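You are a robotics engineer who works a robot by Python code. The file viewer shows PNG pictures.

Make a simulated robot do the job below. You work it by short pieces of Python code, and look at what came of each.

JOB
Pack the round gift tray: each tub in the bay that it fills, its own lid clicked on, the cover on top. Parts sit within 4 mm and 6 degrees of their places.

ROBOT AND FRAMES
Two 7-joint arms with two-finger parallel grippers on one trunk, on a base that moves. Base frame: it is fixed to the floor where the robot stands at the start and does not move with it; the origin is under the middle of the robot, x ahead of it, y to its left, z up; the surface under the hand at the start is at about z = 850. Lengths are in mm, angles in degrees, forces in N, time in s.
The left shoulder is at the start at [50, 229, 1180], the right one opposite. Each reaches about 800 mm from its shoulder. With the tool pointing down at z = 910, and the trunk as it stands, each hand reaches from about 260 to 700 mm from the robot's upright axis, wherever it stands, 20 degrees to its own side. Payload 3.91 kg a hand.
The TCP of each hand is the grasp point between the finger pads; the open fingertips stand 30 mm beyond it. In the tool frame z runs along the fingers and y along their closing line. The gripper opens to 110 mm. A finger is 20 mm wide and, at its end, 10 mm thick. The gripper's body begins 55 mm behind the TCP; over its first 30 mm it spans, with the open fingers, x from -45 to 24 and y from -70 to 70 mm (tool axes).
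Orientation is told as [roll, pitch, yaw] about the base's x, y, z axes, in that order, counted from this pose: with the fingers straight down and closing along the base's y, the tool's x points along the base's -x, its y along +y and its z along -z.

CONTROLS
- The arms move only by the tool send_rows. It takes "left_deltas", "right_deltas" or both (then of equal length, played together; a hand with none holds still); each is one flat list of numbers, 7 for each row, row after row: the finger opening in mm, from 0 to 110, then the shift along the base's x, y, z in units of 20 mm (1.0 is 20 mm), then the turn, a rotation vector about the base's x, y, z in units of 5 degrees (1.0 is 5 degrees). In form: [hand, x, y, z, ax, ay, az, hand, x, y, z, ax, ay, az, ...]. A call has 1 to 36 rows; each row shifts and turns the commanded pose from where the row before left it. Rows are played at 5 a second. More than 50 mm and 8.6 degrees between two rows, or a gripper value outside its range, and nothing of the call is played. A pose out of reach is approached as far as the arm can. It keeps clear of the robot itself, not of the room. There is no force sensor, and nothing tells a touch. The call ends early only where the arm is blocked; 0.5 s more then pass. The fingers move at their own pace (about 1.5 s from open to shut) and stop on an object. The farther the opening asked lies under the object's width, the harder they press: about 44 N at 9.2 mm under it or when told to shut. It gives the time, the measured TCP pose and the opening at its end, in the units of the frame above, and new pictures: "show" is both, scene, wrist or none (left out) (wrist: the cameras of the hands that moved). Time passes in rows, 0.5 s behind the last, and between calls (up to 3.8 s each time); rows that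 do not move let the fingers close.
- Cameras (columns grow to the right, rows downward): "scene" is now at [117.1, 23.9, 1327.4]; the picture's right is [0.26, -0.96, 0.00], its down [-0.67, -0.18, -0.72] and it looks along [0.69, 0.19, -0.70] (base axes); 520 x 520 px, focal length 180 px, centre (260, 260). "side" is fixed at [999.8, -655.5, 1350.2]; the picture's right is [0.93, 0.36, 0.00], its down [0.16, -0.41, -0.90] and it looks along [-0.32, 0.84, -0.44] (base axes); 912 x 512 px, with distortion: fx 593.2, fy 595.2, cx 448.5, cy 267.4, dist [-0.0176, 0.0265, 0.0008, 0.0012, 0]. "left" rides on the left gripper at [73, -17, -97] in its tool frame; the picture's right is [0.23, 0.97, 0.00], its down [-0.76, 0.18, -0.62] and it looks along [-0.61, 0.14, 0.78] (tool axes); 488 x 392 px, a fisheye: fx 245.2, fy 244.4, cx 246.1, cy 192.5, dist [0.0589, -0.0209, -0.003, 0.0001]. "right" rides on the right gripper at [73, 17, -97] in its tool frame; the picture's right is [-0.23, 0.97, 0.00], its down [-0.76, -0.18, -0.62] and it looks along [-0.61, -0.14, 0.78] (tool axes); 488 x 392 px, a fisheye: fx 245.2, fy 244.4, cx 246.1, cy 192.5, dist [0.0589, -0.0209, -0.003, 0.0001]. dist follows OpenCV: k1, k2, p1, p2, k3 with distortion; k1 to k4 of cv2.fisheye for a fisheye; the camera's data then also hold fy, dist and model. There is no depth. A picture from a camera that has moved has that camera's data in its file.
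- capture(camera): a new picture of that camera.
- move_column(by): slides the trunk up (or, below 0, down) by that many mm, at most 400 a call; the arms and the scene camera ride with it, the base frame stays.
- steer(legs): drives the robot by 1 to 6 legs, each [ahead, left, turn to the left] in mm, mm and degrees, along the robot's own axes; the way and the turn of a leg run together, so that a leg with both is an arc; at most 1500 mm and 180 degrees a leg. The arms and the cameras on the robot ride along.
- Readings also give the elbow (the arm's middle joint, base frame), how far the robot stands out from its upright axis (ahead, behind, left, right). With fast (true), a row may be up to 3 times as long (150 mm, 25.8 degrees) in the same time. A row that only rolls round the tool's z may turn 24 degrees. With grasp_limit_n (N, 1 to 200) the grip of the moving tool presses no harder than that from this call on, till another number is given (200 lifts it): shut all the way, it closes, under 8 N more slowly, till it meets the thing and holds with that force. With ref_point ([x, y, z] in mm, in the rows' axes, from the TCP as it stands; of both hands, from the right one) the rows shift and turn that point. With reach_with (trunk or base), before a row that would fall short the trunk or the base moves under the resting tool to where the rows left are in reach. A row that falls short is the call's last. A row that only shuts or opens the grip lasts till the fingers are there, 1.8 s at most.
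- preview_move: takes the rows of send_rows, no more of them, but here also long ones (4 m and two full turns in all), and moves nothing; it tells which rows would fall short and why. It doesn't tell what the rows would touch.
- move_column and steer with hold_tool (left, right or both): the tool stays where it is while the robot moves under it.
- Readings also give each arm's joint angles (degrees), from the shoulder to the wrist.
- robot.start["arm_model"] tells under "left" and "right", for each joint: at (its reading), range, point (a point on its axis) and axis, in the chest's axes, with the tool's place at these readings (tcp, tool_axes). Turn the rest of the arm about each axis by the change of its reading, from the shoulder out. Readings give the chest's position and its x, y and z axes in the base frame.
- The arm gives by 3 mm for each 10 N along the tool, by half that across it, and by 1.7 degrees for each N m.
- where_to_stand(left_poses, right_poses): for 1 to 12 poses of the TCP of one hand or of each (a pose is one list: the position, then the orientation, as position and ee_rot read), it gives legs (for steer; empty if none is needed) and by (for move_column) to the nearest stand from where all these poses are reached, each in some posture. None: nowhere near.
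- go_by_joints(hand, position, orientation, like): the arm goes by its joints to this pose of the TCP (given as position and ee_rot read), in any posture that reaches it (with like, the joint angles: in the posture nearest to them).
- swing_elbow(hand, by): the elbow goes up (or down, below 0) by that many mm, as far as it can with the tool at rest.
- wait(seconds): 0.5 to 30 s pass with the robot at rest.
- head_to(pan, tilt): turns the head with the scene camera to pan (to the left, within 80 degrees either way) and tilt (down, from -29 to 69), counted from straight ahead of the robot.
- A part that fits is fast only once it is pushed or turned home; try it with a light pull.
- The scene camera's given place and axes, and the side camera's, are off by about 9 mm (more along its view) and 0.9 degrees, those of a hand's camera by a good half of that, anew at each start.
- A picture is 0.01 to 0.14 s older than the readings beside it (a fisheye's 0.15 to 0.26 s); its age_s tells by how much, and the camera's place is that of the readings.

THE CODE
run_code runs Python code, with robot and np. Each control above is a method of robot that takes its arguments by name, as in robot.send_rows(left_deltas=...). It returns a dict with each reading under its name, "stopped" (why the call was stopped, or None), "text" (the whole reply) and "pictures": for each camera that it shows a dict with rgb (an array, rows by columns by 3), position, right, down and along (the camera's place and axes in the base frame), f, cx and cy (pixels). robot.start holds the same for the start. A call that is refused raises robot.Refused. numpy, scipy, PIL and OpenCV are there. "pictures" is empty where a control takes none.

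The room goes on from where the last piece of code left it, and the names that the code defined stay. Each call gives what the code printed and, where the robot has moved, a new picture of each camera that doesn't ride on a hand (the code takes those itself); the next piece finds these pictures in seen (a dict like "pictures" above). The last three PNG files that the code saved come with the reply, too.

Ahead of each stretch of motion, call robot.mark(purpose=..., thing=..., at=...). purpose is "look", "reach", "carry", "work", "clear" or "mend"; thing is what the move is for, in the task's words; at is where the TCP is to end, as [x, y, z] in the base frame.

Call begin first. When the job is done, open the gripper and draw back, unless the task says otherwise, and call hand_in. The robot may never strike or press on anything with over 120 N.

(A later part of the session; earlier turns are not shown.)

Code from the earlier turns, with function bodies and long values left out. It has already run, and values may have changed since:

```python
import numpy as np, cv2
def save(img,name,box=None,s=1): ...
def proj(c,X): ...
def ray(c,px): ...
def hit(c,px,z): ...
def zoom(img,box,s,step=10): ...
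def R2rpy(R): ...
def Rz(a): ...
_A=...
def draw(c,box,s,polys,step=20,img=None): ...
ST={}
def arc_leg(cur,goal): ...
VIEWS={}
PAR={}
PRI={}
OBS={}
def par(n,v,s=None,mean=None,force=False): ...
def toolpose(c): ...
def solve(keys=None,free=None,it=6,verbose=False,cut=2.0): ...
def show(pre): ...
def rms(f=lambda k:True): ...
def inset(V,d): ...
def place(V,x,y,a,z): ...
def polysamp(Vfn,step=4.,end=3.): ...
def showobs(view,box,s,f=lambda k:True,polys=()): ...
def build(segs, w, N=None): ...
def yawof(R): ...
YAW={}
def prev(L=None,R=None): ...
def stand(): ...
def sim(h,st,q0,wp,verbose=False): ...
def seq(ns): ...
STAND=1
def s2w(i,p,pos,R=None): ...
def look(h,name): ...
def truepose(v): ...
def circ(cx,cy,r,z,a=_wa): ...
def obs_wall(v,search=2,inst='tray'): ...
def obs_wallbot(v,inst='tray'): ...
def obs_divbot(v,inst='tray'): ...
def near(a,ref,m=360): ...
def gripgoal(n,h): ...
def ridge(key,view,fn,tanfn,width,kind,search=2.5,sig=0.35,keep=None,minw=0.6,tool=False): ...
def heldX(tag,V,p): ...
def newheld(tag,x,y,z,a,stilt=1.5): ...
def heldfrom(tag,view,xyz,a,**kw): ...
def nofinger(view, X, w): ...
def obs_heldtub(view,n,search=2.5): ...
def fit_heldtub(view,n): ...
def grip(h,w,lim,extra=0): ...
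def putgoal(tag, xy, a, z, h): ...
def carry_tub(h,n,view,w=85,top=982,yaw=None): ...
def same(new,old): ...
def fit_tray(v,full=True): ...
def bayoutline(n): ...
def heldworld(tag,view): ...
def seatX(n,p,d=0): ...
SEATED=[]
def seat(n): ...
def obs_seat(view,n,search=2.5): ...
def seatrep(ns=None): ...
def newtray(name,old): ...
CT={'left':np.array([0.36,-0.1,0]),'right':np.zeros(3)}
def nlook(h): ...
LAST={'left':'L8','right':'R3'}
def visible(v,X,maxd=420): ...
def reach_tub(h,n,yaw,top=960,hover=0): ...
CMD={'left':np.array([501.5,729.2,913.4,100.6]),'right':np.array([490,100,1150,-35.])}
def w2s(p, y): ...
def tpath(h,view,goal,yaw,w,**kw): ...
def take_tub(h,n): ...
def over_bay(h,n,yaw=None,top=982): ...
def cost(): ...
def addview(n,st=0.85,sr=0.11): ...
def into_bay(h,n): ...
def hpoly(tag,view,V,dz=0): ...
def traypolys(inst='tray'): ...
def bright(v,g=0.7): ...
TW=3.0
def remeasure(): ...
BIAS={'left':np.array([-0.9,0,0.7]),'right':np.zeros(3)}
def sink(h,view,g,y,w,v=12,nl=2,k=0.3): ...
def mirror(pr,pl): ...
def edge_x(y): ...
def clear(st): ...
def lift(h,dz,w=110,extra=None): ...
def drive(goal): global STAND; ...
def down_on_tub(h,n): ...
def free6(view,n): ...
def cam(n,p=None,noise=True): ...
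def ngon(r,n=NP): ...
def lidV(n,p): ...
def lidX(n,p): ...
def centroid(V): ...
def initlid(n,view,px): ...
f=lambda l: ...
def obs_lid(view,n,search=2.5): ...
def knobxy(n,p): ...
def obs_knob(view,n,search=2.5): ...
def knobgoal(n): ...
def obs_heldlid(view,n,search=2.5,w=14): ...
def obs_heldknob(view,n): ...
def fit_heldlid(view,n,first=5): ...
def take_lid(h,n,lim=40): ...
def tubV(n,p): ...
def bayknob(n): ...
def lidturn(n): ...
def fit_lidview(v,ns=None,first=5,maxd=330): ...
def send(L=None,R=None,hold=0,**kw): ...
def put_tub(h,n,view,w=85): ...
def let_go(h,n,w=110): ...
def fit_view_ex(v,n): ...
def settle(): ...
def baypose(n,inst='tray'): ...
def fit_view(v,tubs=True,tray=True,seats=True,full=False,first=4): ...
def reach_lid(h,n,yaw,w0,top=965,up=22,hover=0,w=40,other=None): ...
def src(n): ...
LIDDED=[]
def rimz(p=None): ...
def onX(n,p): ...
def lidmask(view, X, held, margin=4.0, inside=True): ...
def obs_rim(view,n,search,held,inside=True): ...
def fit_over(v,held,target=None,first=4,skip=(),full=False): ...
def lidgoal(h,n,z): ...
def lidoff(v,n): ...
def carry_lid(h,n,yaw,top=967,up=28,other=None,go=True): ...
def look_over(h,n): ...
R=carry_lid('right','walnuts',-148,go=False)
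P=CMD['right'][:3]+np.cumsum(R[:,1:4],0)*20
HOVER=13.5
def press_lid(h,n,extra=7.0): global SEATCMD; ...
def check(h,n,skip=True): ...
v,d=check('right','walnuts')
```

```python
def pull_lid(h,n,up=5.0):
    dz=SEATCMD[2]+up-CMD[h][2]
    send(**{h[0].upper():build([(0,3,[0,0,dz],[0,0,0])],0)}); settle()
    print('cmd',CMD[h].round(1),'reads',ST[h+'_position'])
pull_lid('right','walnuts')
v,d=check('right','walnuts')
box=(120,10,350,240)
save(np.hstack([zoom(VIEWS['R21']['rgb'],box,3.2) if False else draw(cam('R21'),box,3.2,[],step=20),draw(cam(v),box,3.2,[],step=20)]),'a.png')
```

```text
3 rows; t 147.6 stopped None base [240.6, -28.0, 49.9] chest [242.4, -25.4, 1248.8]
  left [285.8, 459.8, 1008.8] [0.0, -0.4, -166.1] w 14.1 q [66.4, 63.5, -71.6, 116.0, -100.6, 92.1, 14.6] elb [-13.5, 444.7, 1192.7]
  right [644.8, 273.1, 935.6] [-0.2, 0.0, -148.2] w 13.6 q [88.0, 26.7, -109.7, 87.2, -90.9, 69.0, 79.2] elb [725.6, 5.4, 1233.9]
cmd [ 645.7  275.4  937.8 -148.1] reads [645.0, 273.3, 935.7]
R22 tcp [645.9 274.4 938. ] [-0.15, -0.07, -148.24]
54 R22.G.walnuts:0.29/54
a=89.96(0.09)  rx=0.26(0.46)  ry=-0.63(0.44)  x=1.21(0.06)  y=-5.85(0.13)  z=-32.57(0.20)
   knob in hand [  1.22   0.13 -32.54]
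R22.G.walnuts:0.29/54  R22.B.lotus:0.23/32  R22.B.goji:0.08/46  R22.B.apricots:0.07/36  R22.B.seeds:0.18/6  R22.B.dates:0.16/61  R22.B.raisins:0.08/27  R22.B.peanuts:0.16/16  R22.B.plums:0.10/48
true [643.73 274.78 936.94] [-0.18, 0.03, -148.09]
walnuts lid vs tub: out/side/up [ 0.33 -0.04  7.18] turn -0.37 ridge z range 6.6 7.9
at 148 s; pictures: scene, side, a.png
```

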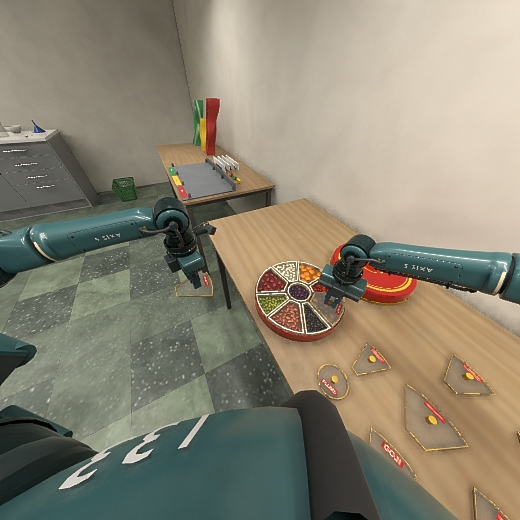

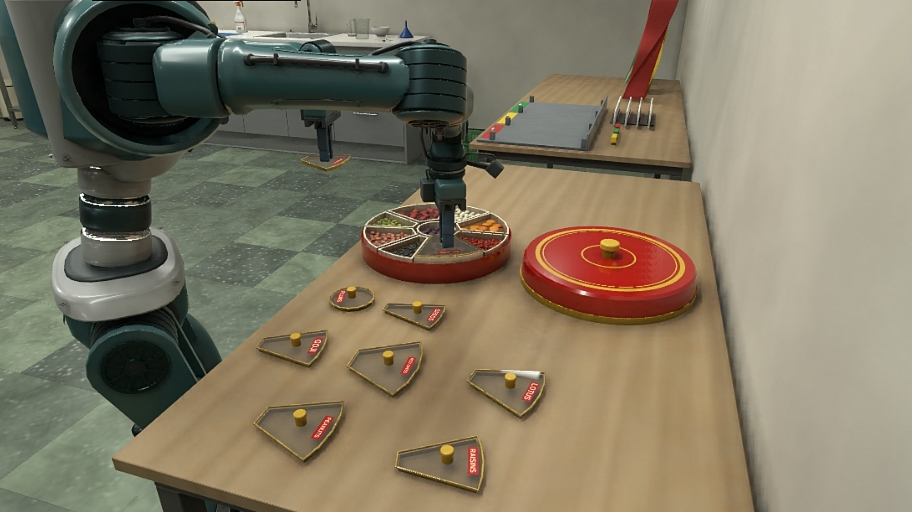

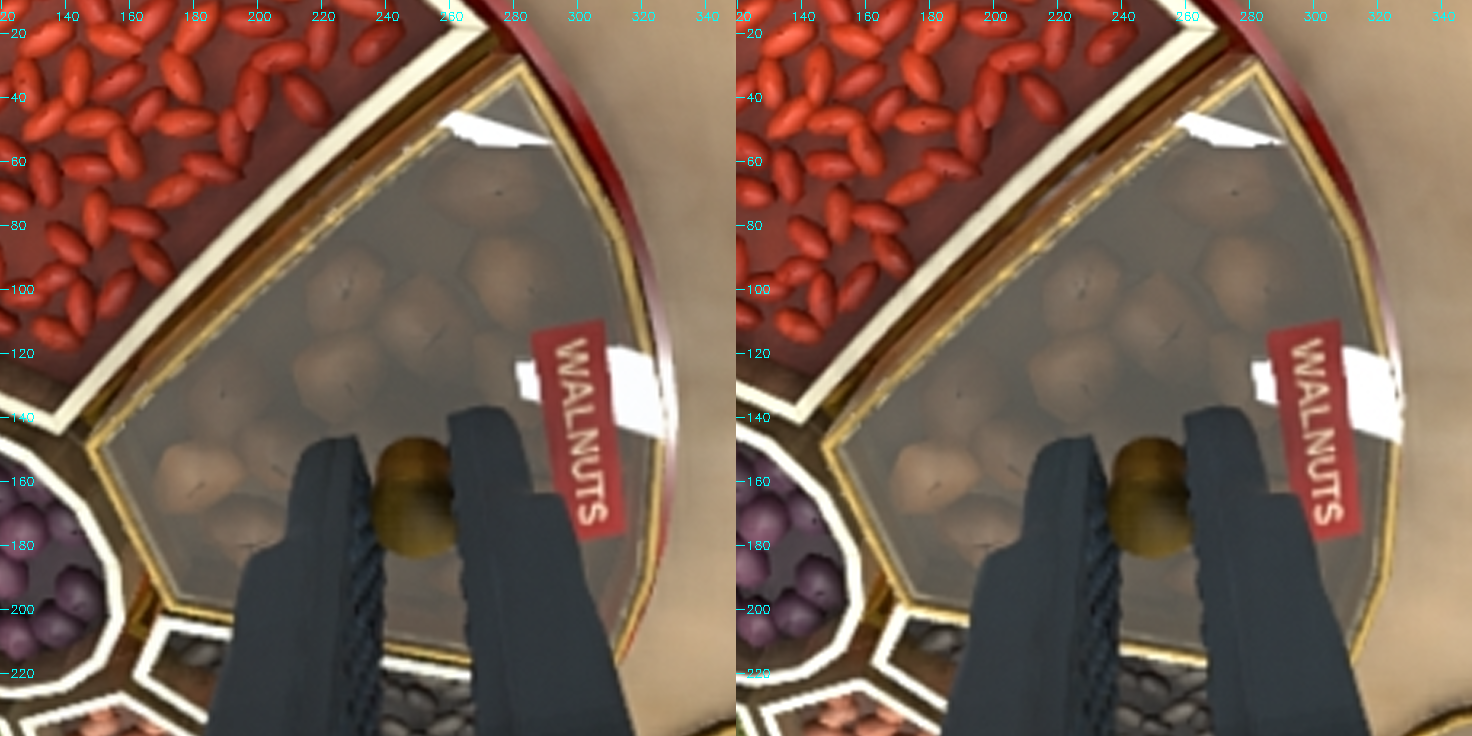

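```python
def follows(v1,v2,n):
    # how the tub's contents moved in the picture between press and pull, against what a tub left behind would give
    c1,c2=cam(v1),cam(v2); V=inset(lidV(n,PAR),9); P=hpoly('D'+n,v1,V,-10)[:-1]
    Q=np.vstack([np.linspace(P[i],P[(i+1)%len(P)],6)[:-1] for i in range(len(P))])
    m=np.zeros(c1['rgb'].shape[:2],np.uint8); cv2.fillPoly(m,[proj(c1,Q).round().astype(np.int32)],1)
    a=c1['rgb'].astype(np.float32); b=c2['rgb'].astype(np.float32)
    m[132:,185:320]=0; m[cv2.dilate(((a.min(2)>200)|(b.min(2)>200)).astype(np.uint8),np.ones((7,7)))>0]=0
    # the label rides with the lid: leave it out
    lab=(a[...,0]>140)&(a[...,1]<0.5*a[...,0]); m[cv2.dilate(lab.astype(np.uint8),np.ones((9,9)))>0]=0
    ys,xs=np.nonzero(m); uv=np.c_[xs,ys].astype(float)
    X=np.array([hit(c1,u,rimz()-12) for u in uv]) if False else None
    t1,R1=truepose(v1); t2,R2=truepose(v2)
    D=np.array([ray(c1,u) for u in uv]); X=c1['position']+D*((rimz()-12-c1['position'][2])/D[:,2])[:,None]
    u2=proj(c2,X); hp=lambda im:im-cv2.GaussianBlur(im,(0,0),4); A=hp(a)[ys,xs]; B=hp(b); out=[]
    for s in np.linspace(-0.5,1.5,21):
        w=(uv+s*(u2-uv)).astype(np.float32); out.append(((cv2.remap(B,w[:,:1],w[:,1:],cv2.INTER_LINEAR)[:,0]-A)**2).mean())
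    out=np.array(out); s=np.linspace(-0.5,1.5,21)[out.argmin()]
    print(f'{n}: {len(xs)} px; shift if left behind {np.linalg.norm(u2-uv,axis=1).mean():.1f} px; best share {s:.1f} (0 = tub rose with the lid); err at 0 {out[5]:.1f}, at 1 {out[15]:.1f}'); return s
try: follows('R21','R22','walnuts')
except Exception as e: print('follows failed',repr(e))
def release_lid(h,n,w=38):
    dz=SEATCMD[2]-0.2-CMD[h][2]; R=np.vstack([build([(0,2,[0,0,dz],[0,0,0])],0),[[w,0,0,0,0,0,0.]]])
    robot.mark(purpose='clear',thing=n+' lid',at=(SEATCMD).tolist())
    send(**{h[0].upper():R})
    for k in [k for k in OBS if k.endswith('.B.'+n)]: del OBS[k]
    for a,s in (('x',1.5),('y',1.5),('a',1.5)): PRI[f'B.{n}.{a}']=(PAR[f'B.{n}.{a}'],s)
    LIDDED.append(n); v=nlook(h); VIEWS[v]['w']=w
    for a in 'xyz': PRI[f'v.{v}.t{a}']=(0,1.5)
    fit_over(v,None,None); seatrep([n]); print('hon',round(PAR['hon'],2))
    save(showobs(v,(60,0,440,260),3.2),'a.png'); return v
v=release_lid('right','walnuts')
```

```text
walnuts: 5031 px; shift if left behind 2.7 px; best share 0.0 (0 = tub rose with the lid); err at 0 1.0, at 1 62.9
3 rows; t 149.2 stopped None base [240.6, -28.0, 49.9] chest [242.4, -25.5, 1248.9]
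  left [285.8, 459.7, 1008.6] [0.0, -0.4, -166.1] w 14.1 q [66.3, 63.5, -71.7, 115.9, -100.6, 92.1, 14.6] elb [-13.5, 444.7, 1192.7]
  right [646.1, 275.7, 932.0] [-0.2, 0.0, -148.2] w 37.6 q [87.4, 26.4, -109.9, 86.5, -91.1, 68.7, 78.9] elb [725.8, 5.0, 1231.2]
R23 tcp [645.7 275.5 933.2] [-0.22, 0.13, -148.18]
R23.B.lotus:0.21/29  R23.B.goji:0.05/46  R23.B.apricots:0.08/35  R23.B.seeds:0.11/13  R23.B.dates:0.17/55  R23.B.raisins:0.11/22  R23.B.peanuts:0.05/9  R23.B.walnuts:0.30/42  R23.B.plums:0.10/48
true [644.39 275.71 932.32] [-0.22, 0.11, -148.09]
  walnuts: out -0.2 side 0.1 turn -0.4; hseat 4.68
hon 2.26
at 149 s; pictures: scene, side, a.png
```

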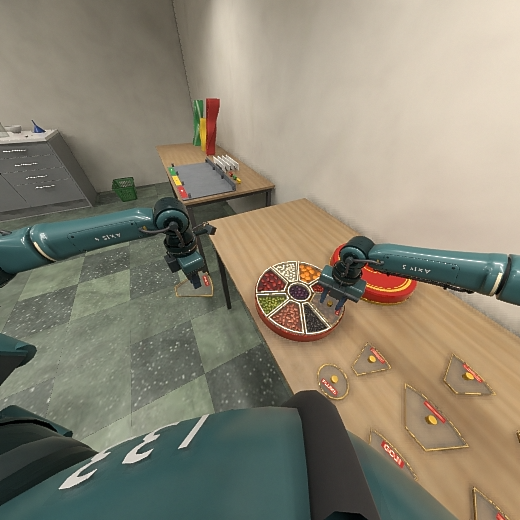

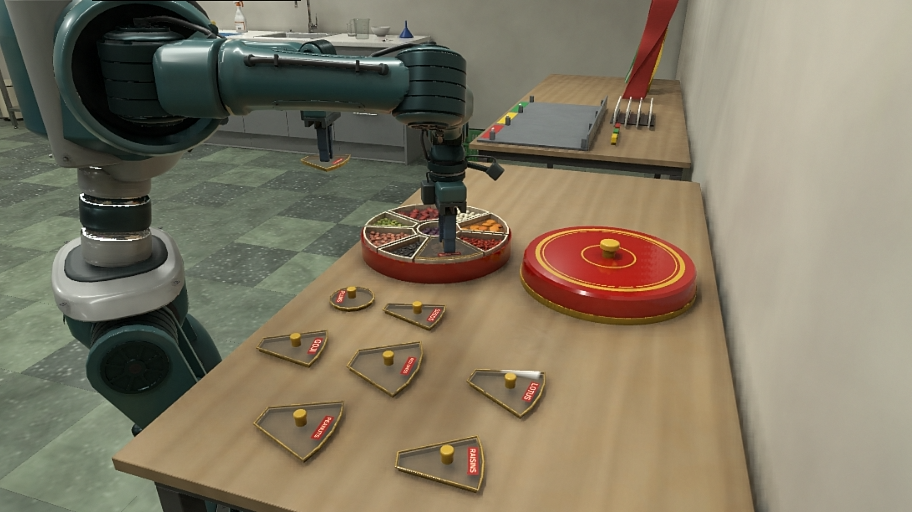

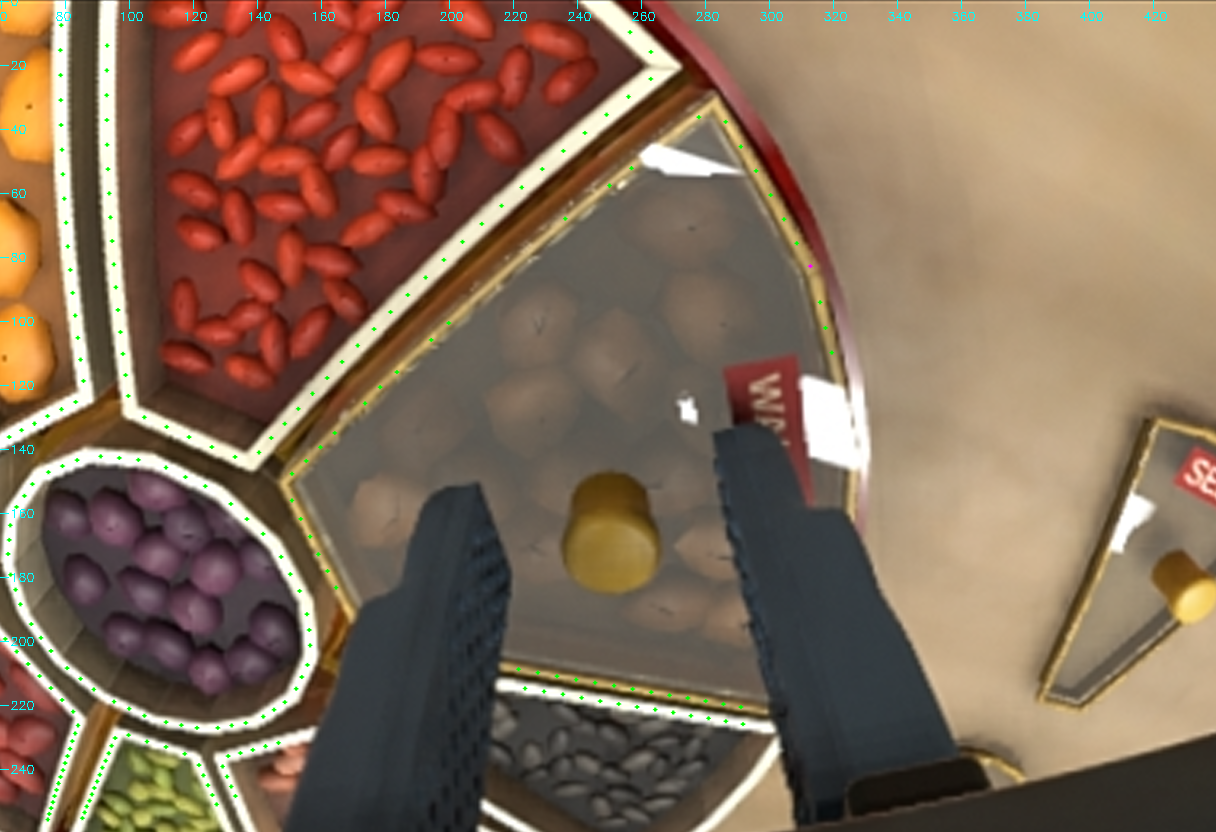

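```python
def lidturn2(n): return (PAR[f'B.{n}.a']-PAR[f'D.{n}.a']+180)%360-180 if n!='plums' else 0
def tubknob(n): a=np.radians(PAR[f'B.{n}.a']); return np.array([PAR[f'B.{n}.x']+PAR[f'K.{n}']*np.cos(a),PAR[f'B.{n}.y']+PAR[f'K.{n}']*np.sin(a)])
def lidwp(order,y,p0):
    wp=[('start',p0,y)]
    for n,dy in order:
        y+=dy; wp.append((n+' pick',knobgoal(n),y)); wp.append(('up',knobgoal(n)+[0,0,75],y)); y+=lidturn2(n); wp.append((n+f' put {y:.0f}',np.r_[tubknob(n),925],y)); wp.append(('up',np.r_[tubknob(n),967],y))
    return wp
wp=lidwp([('raisins',0),('peanuts',0),('dates',0),('seeds',0),('goji',0),('plums',0)],-148,np.r_[CMD['right'][:2],967])
print(stand())
o=sim('right',stand(),ST['right_joints'] if 'right_joints' in ST else [87.4, 26.4, -109.9, 86.5, -91.1, 68.7, 78.9],wp,True)
print(list(ST.keys())); print(_A['right']['rng'])
```

```text
(242.4, -25.5, 49.9, 1248.9)
  start            [  91.   27. -108.   89.  -89.   72.   79.] margin 39 err 0.0 elb [ 334. -355.   -1.]
  raisins pick     [  91.  103. -123.  104.  -98.   59.   21.] margin 24 err 0.0 elb [  -5. -535.  -12.]
  up               [  94.  110. -110.  110.  -97.   75.   19.] margin 27 err 0.0 elb [ -37. -527.  -13.]
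  raisins put 10   [  83.   -1. -106.   72.  -92.   73.  -66.] margin 17 err 0.0 elb [ 357. -204.  -43.]
  up               [  87.    0. -104.   75.  -89.   76.  -65.] margin 22 err 0.0 elb [ 359. -211.  -20.]
  peanuts pick     [  74.  118. -127.  139. -129.   53. -108.] margin 2 err 11.3 elb [ -78. -511.   25.]
  up               [  73.  128. -108.  142. -105.   63. -125.] margin 2 err 19.6 elb [-121. -484.   45.]
  peanuts put -135 [  73.   14.  -93.   91. -107.   83.   84.] margin 2 err 34.5 elb [ 341. -285.  -92.]
  up               [  76.   15.  -90.   94. -103.   87.   85.] margin 28 err 0.0 elb [ 346. -289.  -72.]
  dates pick       [  65.   84. -103.  129. -118.   64.   57.] margin 14 err 0.0 elb [  93. -536.  -25.]
  up               [  73.   91.  -95.  136. -107.   74.   53.] margin 8 err 0.0 elb [  64. -539.   -6.]
  dates put -11    [ 76. -14. -95.  36. -97.  78. -67.] margin 8 err 0.0 elb [ 337. -134.  -72.]
  up               [ 81. -12. -93.  42. -95.  82. -65.] margin 10 err 0.0 elb [ 345. -146.  -50.]
  seeds pick       [  74.   56. -105.  115. -111.   70.  -55.] margin 15 err 0.0 elb [ 231. -475.  -56.]
  up               [  83.   60. -100.  122. -102.   78.  -55.] margin 22 err 0.0 elb [ 222. -486.  -26.]
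  seeds put -113   [  73.   26.  -93.   97. -107.   82.   57.] margin 23 err 0.0 elb [ 325. -346.  -86.]
  up               [  77.   27.  -90.  100. -103.   86.   57.] margin 29 err 0.0 elb [ 328. -350.  -66.]
  goji pick        [  57.   68. -109.  142. -135.   72.   66.] margin 2 err 26.7 elb [ 157. -510.  -79.]
  up               [  69.   69. -101.  142. -107.   81.   58.] margin 2 err 65.8 elb [ 169. -512.  -49.]
  goji put -139    [  76.   16.  -91.   60. -100.   79.   53.] margin 2 err 56.1 elb [ 344. -297.  -75.]
  up               [ 80.  18. -89.  63. -98.  83.  54.] margin 32 err 0.0 elb [ 346. -305.  -55.]
  plums pick       [  66.   43. -101.  126. -121.   79.   97.] margin 18 err 0.0 elb [ 268. -425. -102.]
  up               [  74.   45.  -95.  133. -109.   86.   98.] margin 11 err 0.0 elb [ 275. -432.  -67.]
  plums put -139   [  75.    9.  -91.   67. -102.   81.   67.] margin 13 err 0.0 elb [ 348. -260.  -82.]
  up               [  78.   11.  -89.   70. -100.   85.   69.] margin 30 err 0.0 elb [ 352. -266.  -61.]
['stopped', 'clock', 'left_position', 'left_ee_rot', 'left_width', 'left_joint angles', 'left_elbow', 'right_position', 'right_ee_rot', 'right_width', 'right_joint angles', 'right_elbow', 'trunk travel left (down, up)', 'robot x, y, heading', 'stands out', 'chest position', 'chest axes', 'head pan, tilt', "left joints allow a turn about the tool's z of", "right joints allow a turn about the tool's z of", 'stopped in leg 1', 'cut short']
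[[ -66.  170.]
 [ -23.  147.]
 [-147.  147.]
 [   2.  144.]
 [-164.  164.]
 [-115.  115.]
 [-172.  172.]]
at 149 s; pictures: none, as the robot has not moved
```

```python
qR=ST['right_joint angles']; qL=ST['left_joint angles']; cur=np.array(ST['robot x, y, heading'])
def ride(h,st,z=None):
    q=Rz(st[2]-cur[2])@(CMD[h][:3]-[*cur[:2],0])+[*st[:2],0]
    if z: q[2]=z
    return q,CMD[h][3]+st[2]-cur[2]
order=[('raisins',0),('peanuts',0),('dates',0),('seeds',0),('lotus',0),('goji',0),('plums',0)]
for st in [(200,260,15,1249),(225,290,20,1249),(240,320,25,1249)]:
    p,y=ride('right',st,967); print('=====',st,'clear',round(clear(np.array(st[:3],float)),1),p.round(0),round(y))
    wp=lidwp(order,y,p); wp=[w for w in wp]
    wp+=[('cover',(925,355,930),wp[-1][2]),('up',(925,355,1000),wp[-1][2]),('on',(589,360,1000),wp[-1][2])]
    o=sim('right',st,qR,wp,False)
    for lab,q,mm,ee in o:
        if lab!='up' or mm<12 or ee>1: print(f'  {lab:18s}',q.round(0),round(mm),round(ee,1))
    p,y=ride('left',st); o=sim('left',st,qL,[('start',p,y),('apr',np.r_[tubknob('apricots'),925],225.5)],True)
```

```text
===== (200, 260, 15, 1249) clear 147.6 [706. 277. 967.] -183
  start              [  91.   27. -108.   88.  -88.   72.   78.] 39 0.0
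  raisins pick       [  76.   56. -108.   40.  -71.   66.   -2.] 35 0.0
  raisins put -25    [  85.    8. -111.  110. -103.   72.  -35.] 24 0.0
  peanuts pick       [  99.   95. -130.   96.  -95.   60. -137.] 11 0.0
  peanuts put -170   [  81.   23. -108.  119. -108.   76.  105.] 11 0.0
  dates pick         [  85.   75. -115.  102.  -99.   61.   35.] 18 0.0
  dates put -46      [  83.   -2. -108.   89.  -97.   73.  -25.] 21 0.0
  seeds pick         [  88.   55. -119.  108. -102.   61.  -63.] 24 0.0
  seeds put -148     [  84.   32. -109.  115. -105.   72.   70.] 27 0.0
  lotus pick         [  78.   45. -105.   48.  -81.   67.  -14.] 26 0.0
  lotus put -63      [  82.   -5. -105.   70.  -93.   73.  -27.] 18 0.0
  goji pick          [  90.   95. -130.  130. -118.   61.  -60.] 11 0.0
  up                 [  96.  104. -118.  138. -108.   76.  -67.] 6 0.0
  goji put -88       [  85.   16. -107.   79.  -91.   71.  -13.] 7 0.0
  plums pick         [  85.   59. -124.  131. -120.   64.    3.] 13 0.0
  up                 [  95.   64. -119.  139. -107.   72.   -0.] 5 0.0
  plums put -88      [  85.   14. -109.   96.  -97.   71.    7.] 7 0.0
  cover              [  80.   -2. -105.   19.  -78.   70.  -56.] 13 77.2
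  up                 [  87.   -2. -107.   19.  -73.   76.  -57.] 17 74.6
  on                 [ 104.   11. -117.  100.  -79.   64.    6.] 6 56.2
  start            [  67.   63.  -71.  116. -100.   92.   14.] margin 23 err 0.0 elb [195. 498. -56.]
  apr              [  64.   13.  -75.   75. -117.   91.   90.] margin 22 err 0.0 elb [ 327.  278. -131.]
===== (225, 290, 20, 1249) clear 106.8 [727. 351. 967.] -178
  start              [  91.   27. -108.   88.  -88.   72.   78.] 39 0.0
  raisins pick       [  79.   71. -114.   50.  -69.   62.   -7.] 32 0.0
  raisins put -20    [  84.   15. -112.  122. -108.   73.  -30.] 12 0.0
  peanuts pick       [  98.  110. -126.   98.  -97.   62. -150.] 2 2.0
  peanuts put -165   [  81.   32. -112.  130. -114.   76.  108.] 2 0.0
  up                 [  85.   33. -107.  134. -107.   79.  109.] 10 0.0
  dates pick         [  88.   90. -121.  109. -102.   59.   27.] 7 0.0
  dates put -41      [  85.    7. -110.  104. -101.   72.  -19.] 14 0.0
  seeds pick         [  91.   69. -126.  118. -107.   59.  -66.] 20 0.0
  seeds put -143     [  84.   44. -113.  127. -111.   72.   71.] 15 0.0
  lotus pick         [  81.   61. -111.   63.  -80.   63.  -16.] 14 0.0
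  lotus put -58      [  85.    7. -108.   88.  -95.   71.  -20.] 30 0.0
  goji pick          [  87.  114. -130.  133. -121.   60.  -75.] 4 0.0
  up                 [  87.  123. -113.  141. -109.   73.  -82.] 3 0.0
  goji put -83       [  85.   29. -108.   95.  -96.   70.   -9.] 2 0.0
  plums pick         [  81.   75. -126.  139. -129.   65.   -2.] 5 0.0
  up                 [  88.   80. -115.  142. -108.   75.  -13.] 2 22.8
  plums put -83      [  80.   26. -105.  110. -105.   76.   10.] 2 18.6
  cover              [ 78.  -2. -97.   4. -84.  76. -71.] 2 31.0
  up                 [  85.   -3. -101.    4.  -79.   83.  -71.] 2 28.6
  on                 [ 78. -21. -90.   4. -90. 113. -51.] 2 183.5
  start            [  67.   63.  -71.  116. -100.   92.   14.] margin 23 err 0.0 elb [195. 498. -56.]
  apr              [  63.    5.  -77.   75. -119.   92.   92.] margin 20 err 0.0 elb [ 329.  236. -137.]
===== (240, 320, 25, 1249) clear 76.7 [735. 425. 967.] -173
  start              [  91.   27. -108.   88.  -88.   72.   78.] 39 0.0
  raisins pick       [  81.   81. -121.   52.  -64.   59.  -18.] 26 0.0
  raisins put -15    [  82.   23. -114.  132. -115.   75.  -27.] 3 0.0
  up                 [  87.   24. -109.  135. -107.   78.  -27.] 9 0.0
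  peanuts pick       [  74.  115. -115.   95.  -86.   50. -163.] 2 30.6
  up                 [  72.  123. -101.  101.  -85.   63. -164.] 8 0.0
  peanuts put -160   [  65.   45. -101.  140. -123.   86.  103.] 2 24.6
  up                 [  70.   44.  -96.  142. -113.   90.  104.] 2 7.0
  dates pick         [  67.  102. -105.  111. -100.   54.   17.] 2 15.3
  dates put -36      [  72.   19.  -99.  115. -112.   84.  -20.] 6 0.0
  seeds pick         [  72.   86. -107.  124. -113.   62.  -75.] 11 0.0
  seeds put -138     [  68.   59.  -99.  137. -119.   80.   65.] 7 0.0
  up                 [  73.   60.  -96.  141. -111.   84.   65.] 3 0.0
  lotus pick         [ 70.  75. -96.  70. -86.  64. -23.] 4 0.0
  lotus put -53      [  76.   20.  -98.  101. -106.   80.  -19.] 30 0.0
  goji pick          [  59.  120. -117.  132. -120.   41.  -81.] 2 10.5
  up                 [  56.  133. -101.  140. -104.   49.  -93.] 4 0.0
  goji put -78       [  70.   44.  -90.  107. -108.   81.  -12.] 2 6.6
  plums pick         [  54.   90. -106.  142. -133.   61.  -14.] 2 8.3
  up                 [  72.   97. -103.  142. -105.   71.  -31.] 2 44.0
  plums put -78      [  74.   38. -100.  121. -111.   80.    9.] 2 41.9
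  cover              [ 78.  17. -91.  29. -91.  78. -65.] 22 0.0
  on                 [  83.   39.  -95.  126. -100.   86.   10.] 18 0.0
  start            [  67.   63.  -71.  116. -100.   92.   14.] margin 23 err 0.0 elb [195. 498. -56.]
  apr              [  63.   -4.  -79.   71. -120.   93.   93.] margin 19 err 0.0 elb [ 325.  187. -138.]
at 149 s; pictures: none, as the robot has not moved
```

```python
order=[('raisins',0),('peanuts',0),('dates',0),('seeds',0),('lotus',0),('goji',0),('plums',0)]
for st in [(185,255,15,1249),(185,240,12,1249),(190,250,8,1249),(175,240,15,1249),(185,225,15,1249),(195,240,5,1249),(170,220,18,1249)]:
    p,y=ride('right',st,967)
    o=sim('right',st,qR,lidwp(order,y,p),False)
    print(st,'min',round(min(x[2] for x in o)),'err',round(max(x[3] for x in o),1),'q4 min',round(min(x[1][3] for x in o)),'q2 max',round(max(x[1][1] for x in o)),'q2 min',round(min(x[1][1] for x in o)),'q7',round(min(x[1][6] for x in o)),round(max(x[1][6] for x in o)),end=' | ')
    p,y=ride('left',st); o=sim('left',st,qL,[('start',p,y),('apr',np.r_[tubknob('apricots'),925],225.5)]); print(o[1][1].round(0),round(o[1][2]))
```

```text
(185, 255, 15, 1249) min 8 err 0.0 q4 min 31 q2 max 101 q2 min -6 q7 -137 102 | [  65.   11.  -75.   71. -116.   90.   87.] 22
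(185, 240, 12, 1249) min 9 err 0.0 q4 min 28 q2 max 92 q2 min -13 q7 -131 103 | [  64.   18.  -74.   75. -116.   90.   88.] 22
(190, 250, 8, 1249) min 6 err 0.3 q4 min 8 q2 max 87 q2 min -17 q7 -128 105 | [  63.   23.  -74.   82. -115.   91.   92.] 23
(175, 240, 15, 1249) min 10 err 0.0 q4 min 27 q2 max 96 q2 min -9 q7 -135 100 | [  65.   12.  -75.   68. -116.   90.   84.] 22
(185, 225, 15, 1249) min 7 err 0.0 q4 min 39 q2 max 97 q2 min -12 q7 -132 102 | [  65.   15.  -75.   72. -116.   90.   84.] 22
(195, 240, 5, 1249) min 2 err 4.6 q4 min 8 q2 max 81 q2 min -21 q7 -123 106 | [  61.   30.  -73.   87. -115.   90.   94.] 23
(170, 220, 18, 1249) min 8 err 0.0 q4 min 36 q2 max 99 q2 min -9 q7 -135 98 | [  67.    8.  -75.   62. -116.   89.   79.] 22
at 149 s; pictures: none, as the robot has not moved
```

```python
S4=np.array([178,243,15.]); leg=arc_leg(cur,S4); print(leg, clear(cur))
def twist(cur,leg,s):
    th=np.radians(leg[2])*s; a,b=leg[0]*s,leg[1]*s
    if abs(th)<1e-6: d=np.array([a,b])
    else: d=np.array([[np.sin(th),-(1-np.cos(th))],[1-np.cos(th),np.sin(th)]])@[a,b]/th
    return np.r_[cur[:2]+Rz(cur[2])[:2,:2]@d,cur[2]+leg[2]*s]
for s in np.linspace(0,1,9):
    st=twist(cur,leg,s); print(st.round(0),round(clear(st)),ride('right',st)[0].round(0),ride('left',st)[0].round(0))
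```

```text
[94.02997233353685, 266.3738710930618, -34.9] 39.41107325129752
[241. -28.  50.] 39 [646. 275. 933.] [ 286.  460. 1010.]
[224.   3.  46.] 62 [651. 275. 933.] [ 306.  486. 1010.]
[210.  35.  41.] 83 [656. 274. 933.] [ 328.  511. 1010.]
[198.  69.  37.] 102 [661. 272. 933.] [ 352.  534. 1010.]
[189. 103.  32.] 120 [666. 271. 933.] [ 378.  555. 1010.]
[182. 137.  28.] 136 [671. 269. 933.] [ 405.  574. 1010.]
[178. 172.  24.] 149 [675. 266. 933.] [ 434.  590. 1010.]
[177. 208.  19.] 161 [680. 263. 933.] [ 464.  605. 1010.]
[178. 243.  15.] 170 [684. 260. 933.] [ 494.  617. 1010.]
at 149 s; pictures: none, as the robot has not moved
```

```python
robot.mark(purpose='clear',thing='walnuts lid',at=(CMD['right'][:3]+[0,0,36]).tolist())
lift('right',36,38)
robot.mark(purpose='carry',thing='apricots lid',at=np.r_[tubknob('apricots'),930].tolist())
r=drive(S4)
for h in ('left','right'): print(h,ST[h+'_position'],ST[h+'_ee_rot'],CMD[h].round(1))
```

```text
2 rows; t 150.0 stopped None base [240.6, -28.0, 49.9] chest [242.3, -25.5, 1248.9]
  left [285.7, 459.7, 1008.5] [0.0, -0.4, -166.1] w 14.1 q [66.3, 63.5, -71.7, 115.9, -100.6, 92.1, 14.5] elb [-13.5, 444.7, 1192.7]
  right [642.9, 274.6, 967.1] [-0.3, 0.1, -148.2] w 37.6 q [90.8, 27.7, -108.1, 89.3, -89.0, 72.1, 79.5] elb [728.3, -1.3, 1246.3]
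t 153.0 stopped None base [178.7, 237.9, 15.8] chest [180.0, 241.3, 1248.9]
  left [488.2, 621.1, 1008.6] [-0.2, -0.2, 159.8] w 14.1 q [66.3, 63.5, -71.7, 116.0, -100.6, 92.1, 14.6] elb [231.8, 776.7, 1191.1]
  right [681.5, 266.0, 966.5] [-0.1, 0.1, 177.7] w 37.6 q [90.8, 27.6, -108.1, 89.1, -89.0, 72.1, 79.3] elb [598.1, -8.5, 1249.7]
left cmd [ 489.9  616.5 1010.   159.9]
right cmd [ 684.2  262.   968.6 -182.2]
left [488.2, 621.1, 1008.6] [-0.2, -0.2, 159.8] [ 489.9  616.5 1010.   159.9]
right [681.5, 266.0, 966.5] [-0.1, 0.1, 177.7] [ 684.2  262.   968.6 -182.2]
at 153 s; pictures: scene, side
```

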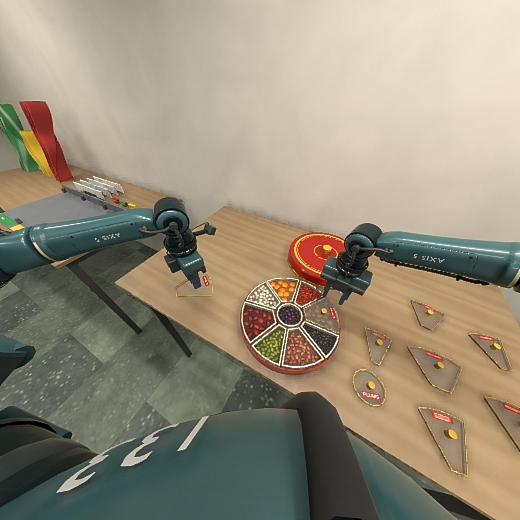

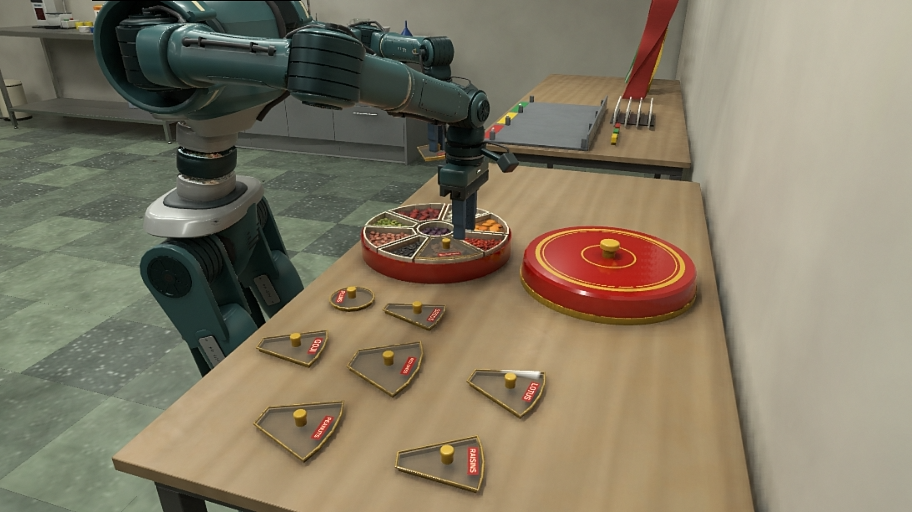

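```python
for a in 'xy': PRI[f'b.{STAND}.{a}']=(0,2.0); PAR[f'b.{STAND}.{a}']=0
vr=nlook('right'); VIEWS[vr]['w']=38; vl=nlook('left')
for v in (vr,):
    for a in 'xy': PRI[f'v.{v}.t{a}']=(0,3)
    fit_over(v,None,None,first=7)
    for a in 'xy': PRI[f'v.{v}.t{a}']=(0,0.85)
fit_heldlid(vl,'apricots',3)
for a in 'xy': PRI[f'v.{vl}.t{a}']=(0,3)
fit_over(vl,'apricots',None,first=6)
for a in 'xy': PRI[f'v.{vl}.t{a}']=(0,0.85)
solve(it=3); show('b.')
for h,v in (('left',vl),('right',vr)):
    t,R=truepose(v); print(h,'true in readings frame',w2s(t,yawof(R)),'cam reading',toolpose(VIEWS[v])[0].round(1),'tcp reading',ST[h+'_position'],'CMD',CMD[h].round(1))
save(showobs(vr,(0,0,488,392),2),'a.png'); save(showobs(vl,(0,0,488,392),2),'b.png')
```

```text
R24 tcp [682.3 266.  967.8] [-0.25, -0.02, 177.67]
L46 tcp [ 487.6  620.6 1009.7] [-0.19, -0.2, 159.8]
R24.B.lotus:0.11/71  R24.B.goji:0.10/54  R24.B.apricots:0.16/74  R24.B.seeds:0.18/36  R24.B.dates:0.09/25  R24.B.peanuts:0.17/31  R24.B.walnuts:0.27/26  R24.B.plums:0.11/15
true [680.83 266.85 966.97] [-0.15, 0.09, 177.73]
63 L46.G.apricots:0.23/63
a=168.96(0.19)  rx=0.05(0.62)  ry=0.22(0.31)  x=6.61(0.07)  y=-0.99(0.13)  z=-30.85(0.29)
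   knob in hand [  0.29   0.25 -30.82]
L46.G.apricots:0.23/63  L46.B.lotus:0.13/26  L46.B.dates:0.18/83  L46.B.raisins:0.12/40  L46.B.plums:0.17/12
true [ 487.7   620.49 1009.19] [-0.2, -0.4, 159.59]
0.a=-0.05(0.08)  0.x=0.27(0.81)  0.y=1.52(0.88)  1.a=0.00(0.00)  1.x=0.00(0.00)  1.y=0.00(0.00)  2.a=-0.02(0.05)  2.x=-0.23(0.46)  2.y=-0.18(0.55)  3.a=-0.02(0.05)  3.x=-1.74(0.46)  3.y=0.04(0.49)  4.a=-0.08(0.08)  4.x=-0.85(0.68)  4.y=0.87(0.84)
left true in readings frame (array([ 487.92079702,  620.17837429, 1009.22782373]), np.float64(159.6769057817683)) cam reading [ 487.6  620.6 1009.7] tcp reading [488.2, 621.1, 1008.6] CMD [ 489.9  616.5 1010.   159.9]
right true in readings frame (array([681.72277789, 266.51565153, 967.08307923]), np.float64(177.78201940484053)) cam reading [682.3 266.  967.8] tcp reading [681.5, 266.0, 966.5] CMD [ 684.2  262.   968.6 -182.2]
at 153 s; pictures: a.png, b.png
```

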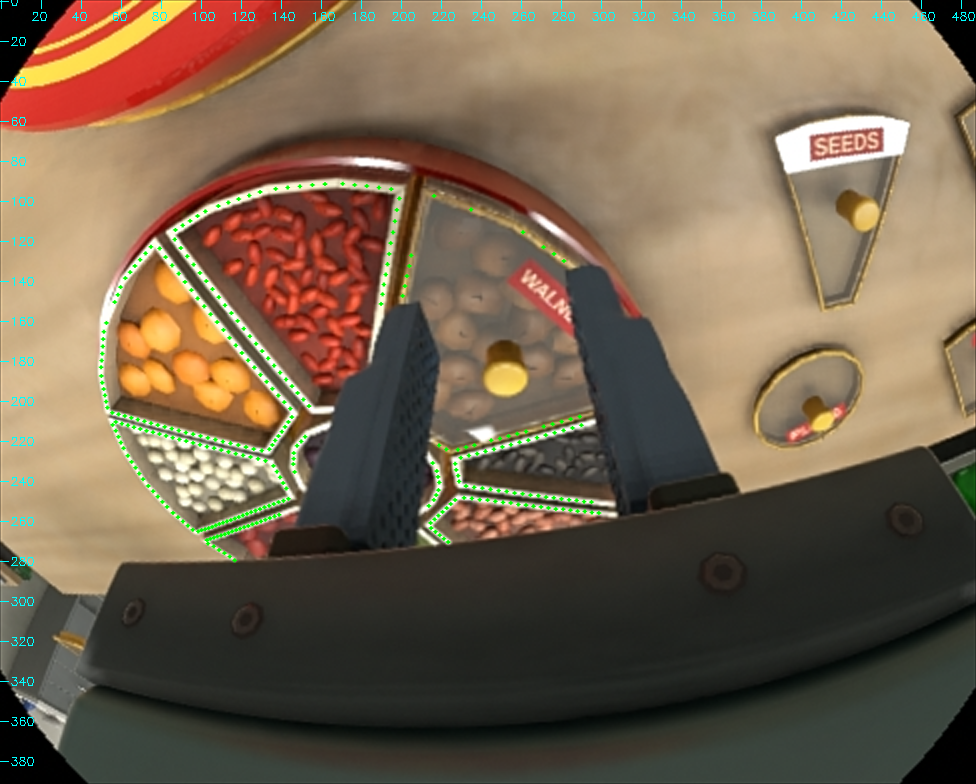

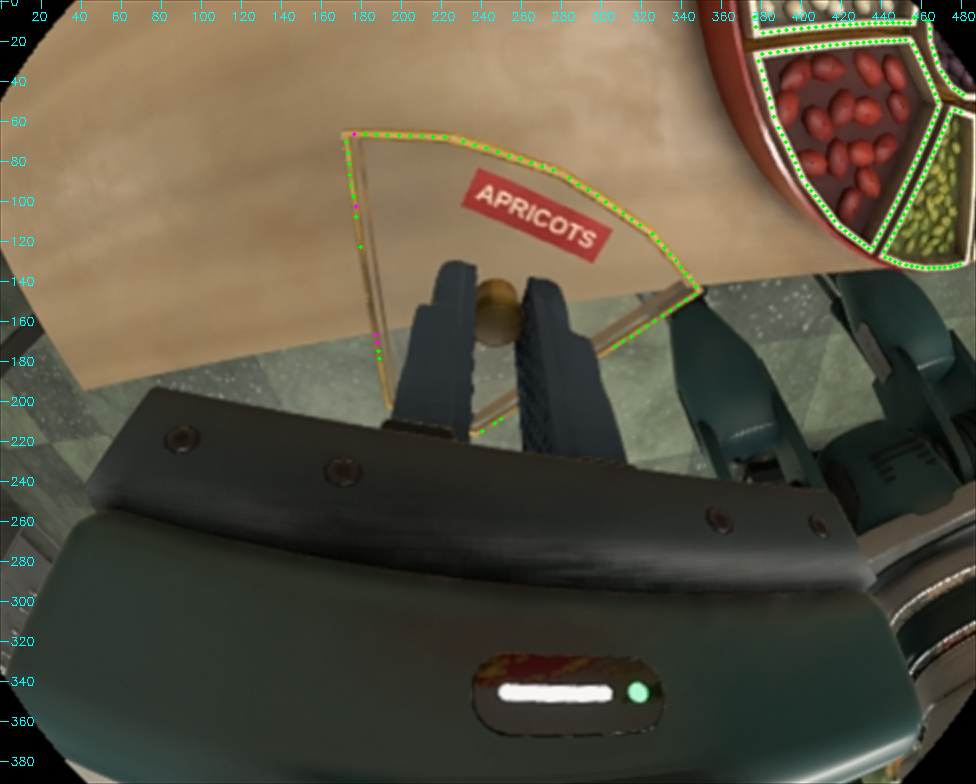

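```python
CMD['left'][:2]=[488.3,620.8]; CMD['right'][:2]=[682.6,266.3]
BIAS['left']=np.array([-0.6,-0.2,0.0])
RL=carry_lid('left','apricots',225,top=None,go=False)
P=CMD['left'][:3]+np.cumsum(RL[:,1:4],0)*20; print(P.round(0))
g=knobgoal('raisins'); RR=tpath('right',None,g-BIAS['right'],-182,38,top=965,up=0,lead=1)
print((CMD['right'][:3]+np.cumsum(RR[:,1:4],0)*20).round(0)); print(prev(L=RL,R=RR)['text'])
```

```text
10 [672.3 418.  941.2] 225.5 every row is in reach
[[ 495.  613. 1007.]
 [ 513.  593. 1001.]
 [ 536.  569.  992.]
 [ 558.  544.  984.]
 [ 581.  519.  976.]
 [ 603.  495.  967.]
 [ 626.  470.  959.]
 [ 648.  446.  951.]
 [ 667.  426.  944.]
 [ 673.  418.  941.]]
[[ 686.  254.  969.]
 [ 696.  222.  969.]
 [ 709.  182.  969.]
 [ 721.  142.  969.]
 [ 734.  102.  969.]
 [ 746.   62.  969.]
 [ 758.   22.  969.]
 [ 771.  -17.  969.]
 [ 783.  -57.  969.]
 [ 796.  -97.  969.]
 [ 808. -137.  969.]
 [ 818. -169.  969.]
 [ 822. -182.  963.]
 [ 822. -182.  948.]
 [ 822. -182.  930.]
 [ 822. -182.  912.]
 [ 822. -182.  898.]
 [ 822. -182.  892.]]
every row is in reach
at 153 s; pictures: scene, side
```

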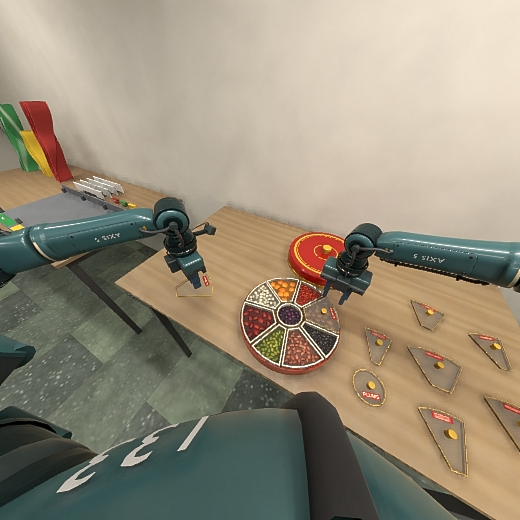

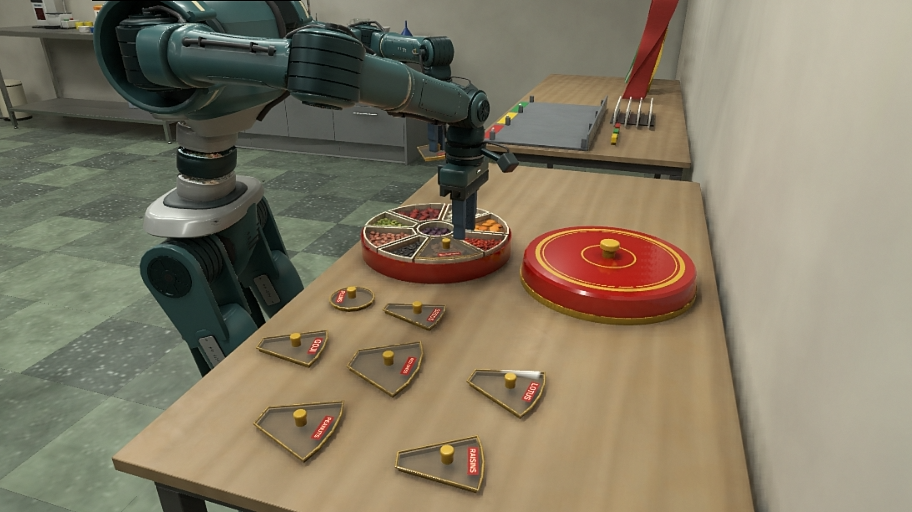

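```python
def look_knob(h,n):
    v=nlook(h)
    for a in 'xyz': PRI[f'v.{v}.t{a}']=(0,1.2)
    fit_lidview(v); t,R=truepose(v); d=Rz(-yawof(R))@(t-knobgoal(n)); print('off (tool x,y,z)',d.round(1))
    save(showobs(v,(60,0,440,260),2.6),'b.png'); return d
robot.mark(purpose='carry',thing='apricots lid',at=[672.3,418.0,930.0])
send(L=RL,R=RR); settle()
v=look_over('left','apricots')
d=look_knob('right','raisins')
```

```text
18 rows; t 157.0 stopped None base [178.7, 238.2, 15.8] chest [180.0, 242.3, 1252.0]
  left [673.5, 418.7, 939.5] [-0.1, -0.1, -134.7] w 14.1 q [66.1, 10.8, -74.3, 68.9, -115.7, 91.2, 84.0] elb [429.7, 588.5, 1134.2]
  right [821.6, -181.7, 889.6] [-0.2, 0.1, 177.7] w 37.6 q [72.4, 50.8, -100.7, 29.7, -73.5, 68.4, -5.1] elb [545.5, -124.0, 1183.3]
L47 tcp [672.3 418.5 940. ] [-0.08, -0.16, -134.73]
57 L47.G.apricots:0.26/57
a=168.77(0.21)  rx=0.42(0.64)  ry=0.12(0.32)  x=6.55(0.07)  y=-1.33(0.15)  z=-30.40(0.28)
   knob in hand [  0.23  -0.07 -30.37]
L47.G.apricots:0.26/57  L47.B.lotus:0.15/48  L47.B.goji:0.19/29  L47.B.dates:0.20/35
true [671.88 417.32 939.57] [-0.24, -0.2, -134.88]
apricots lid vs tub: out/side/up [-0.93  0.04 11.98] turn -0.29 ridge z range 11.7 12.1
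R25 tcp [ 822.3 -182.7  890.2] [-0.05, -0.0, 177.73]
R25.D.raisins:0.22/43  R25.K.raisins:0.93/16  R25.D.lotus:0.14/48  R25.K.lotus:0.66/24
true [ 821.14 -181.65  890.58] [-0.17, 0.02, 177.71]
off (tool x,y,z) [-0.9 -0.5 -1.1]
at 158 s; pictures: scene, side, a.png, b.png
```

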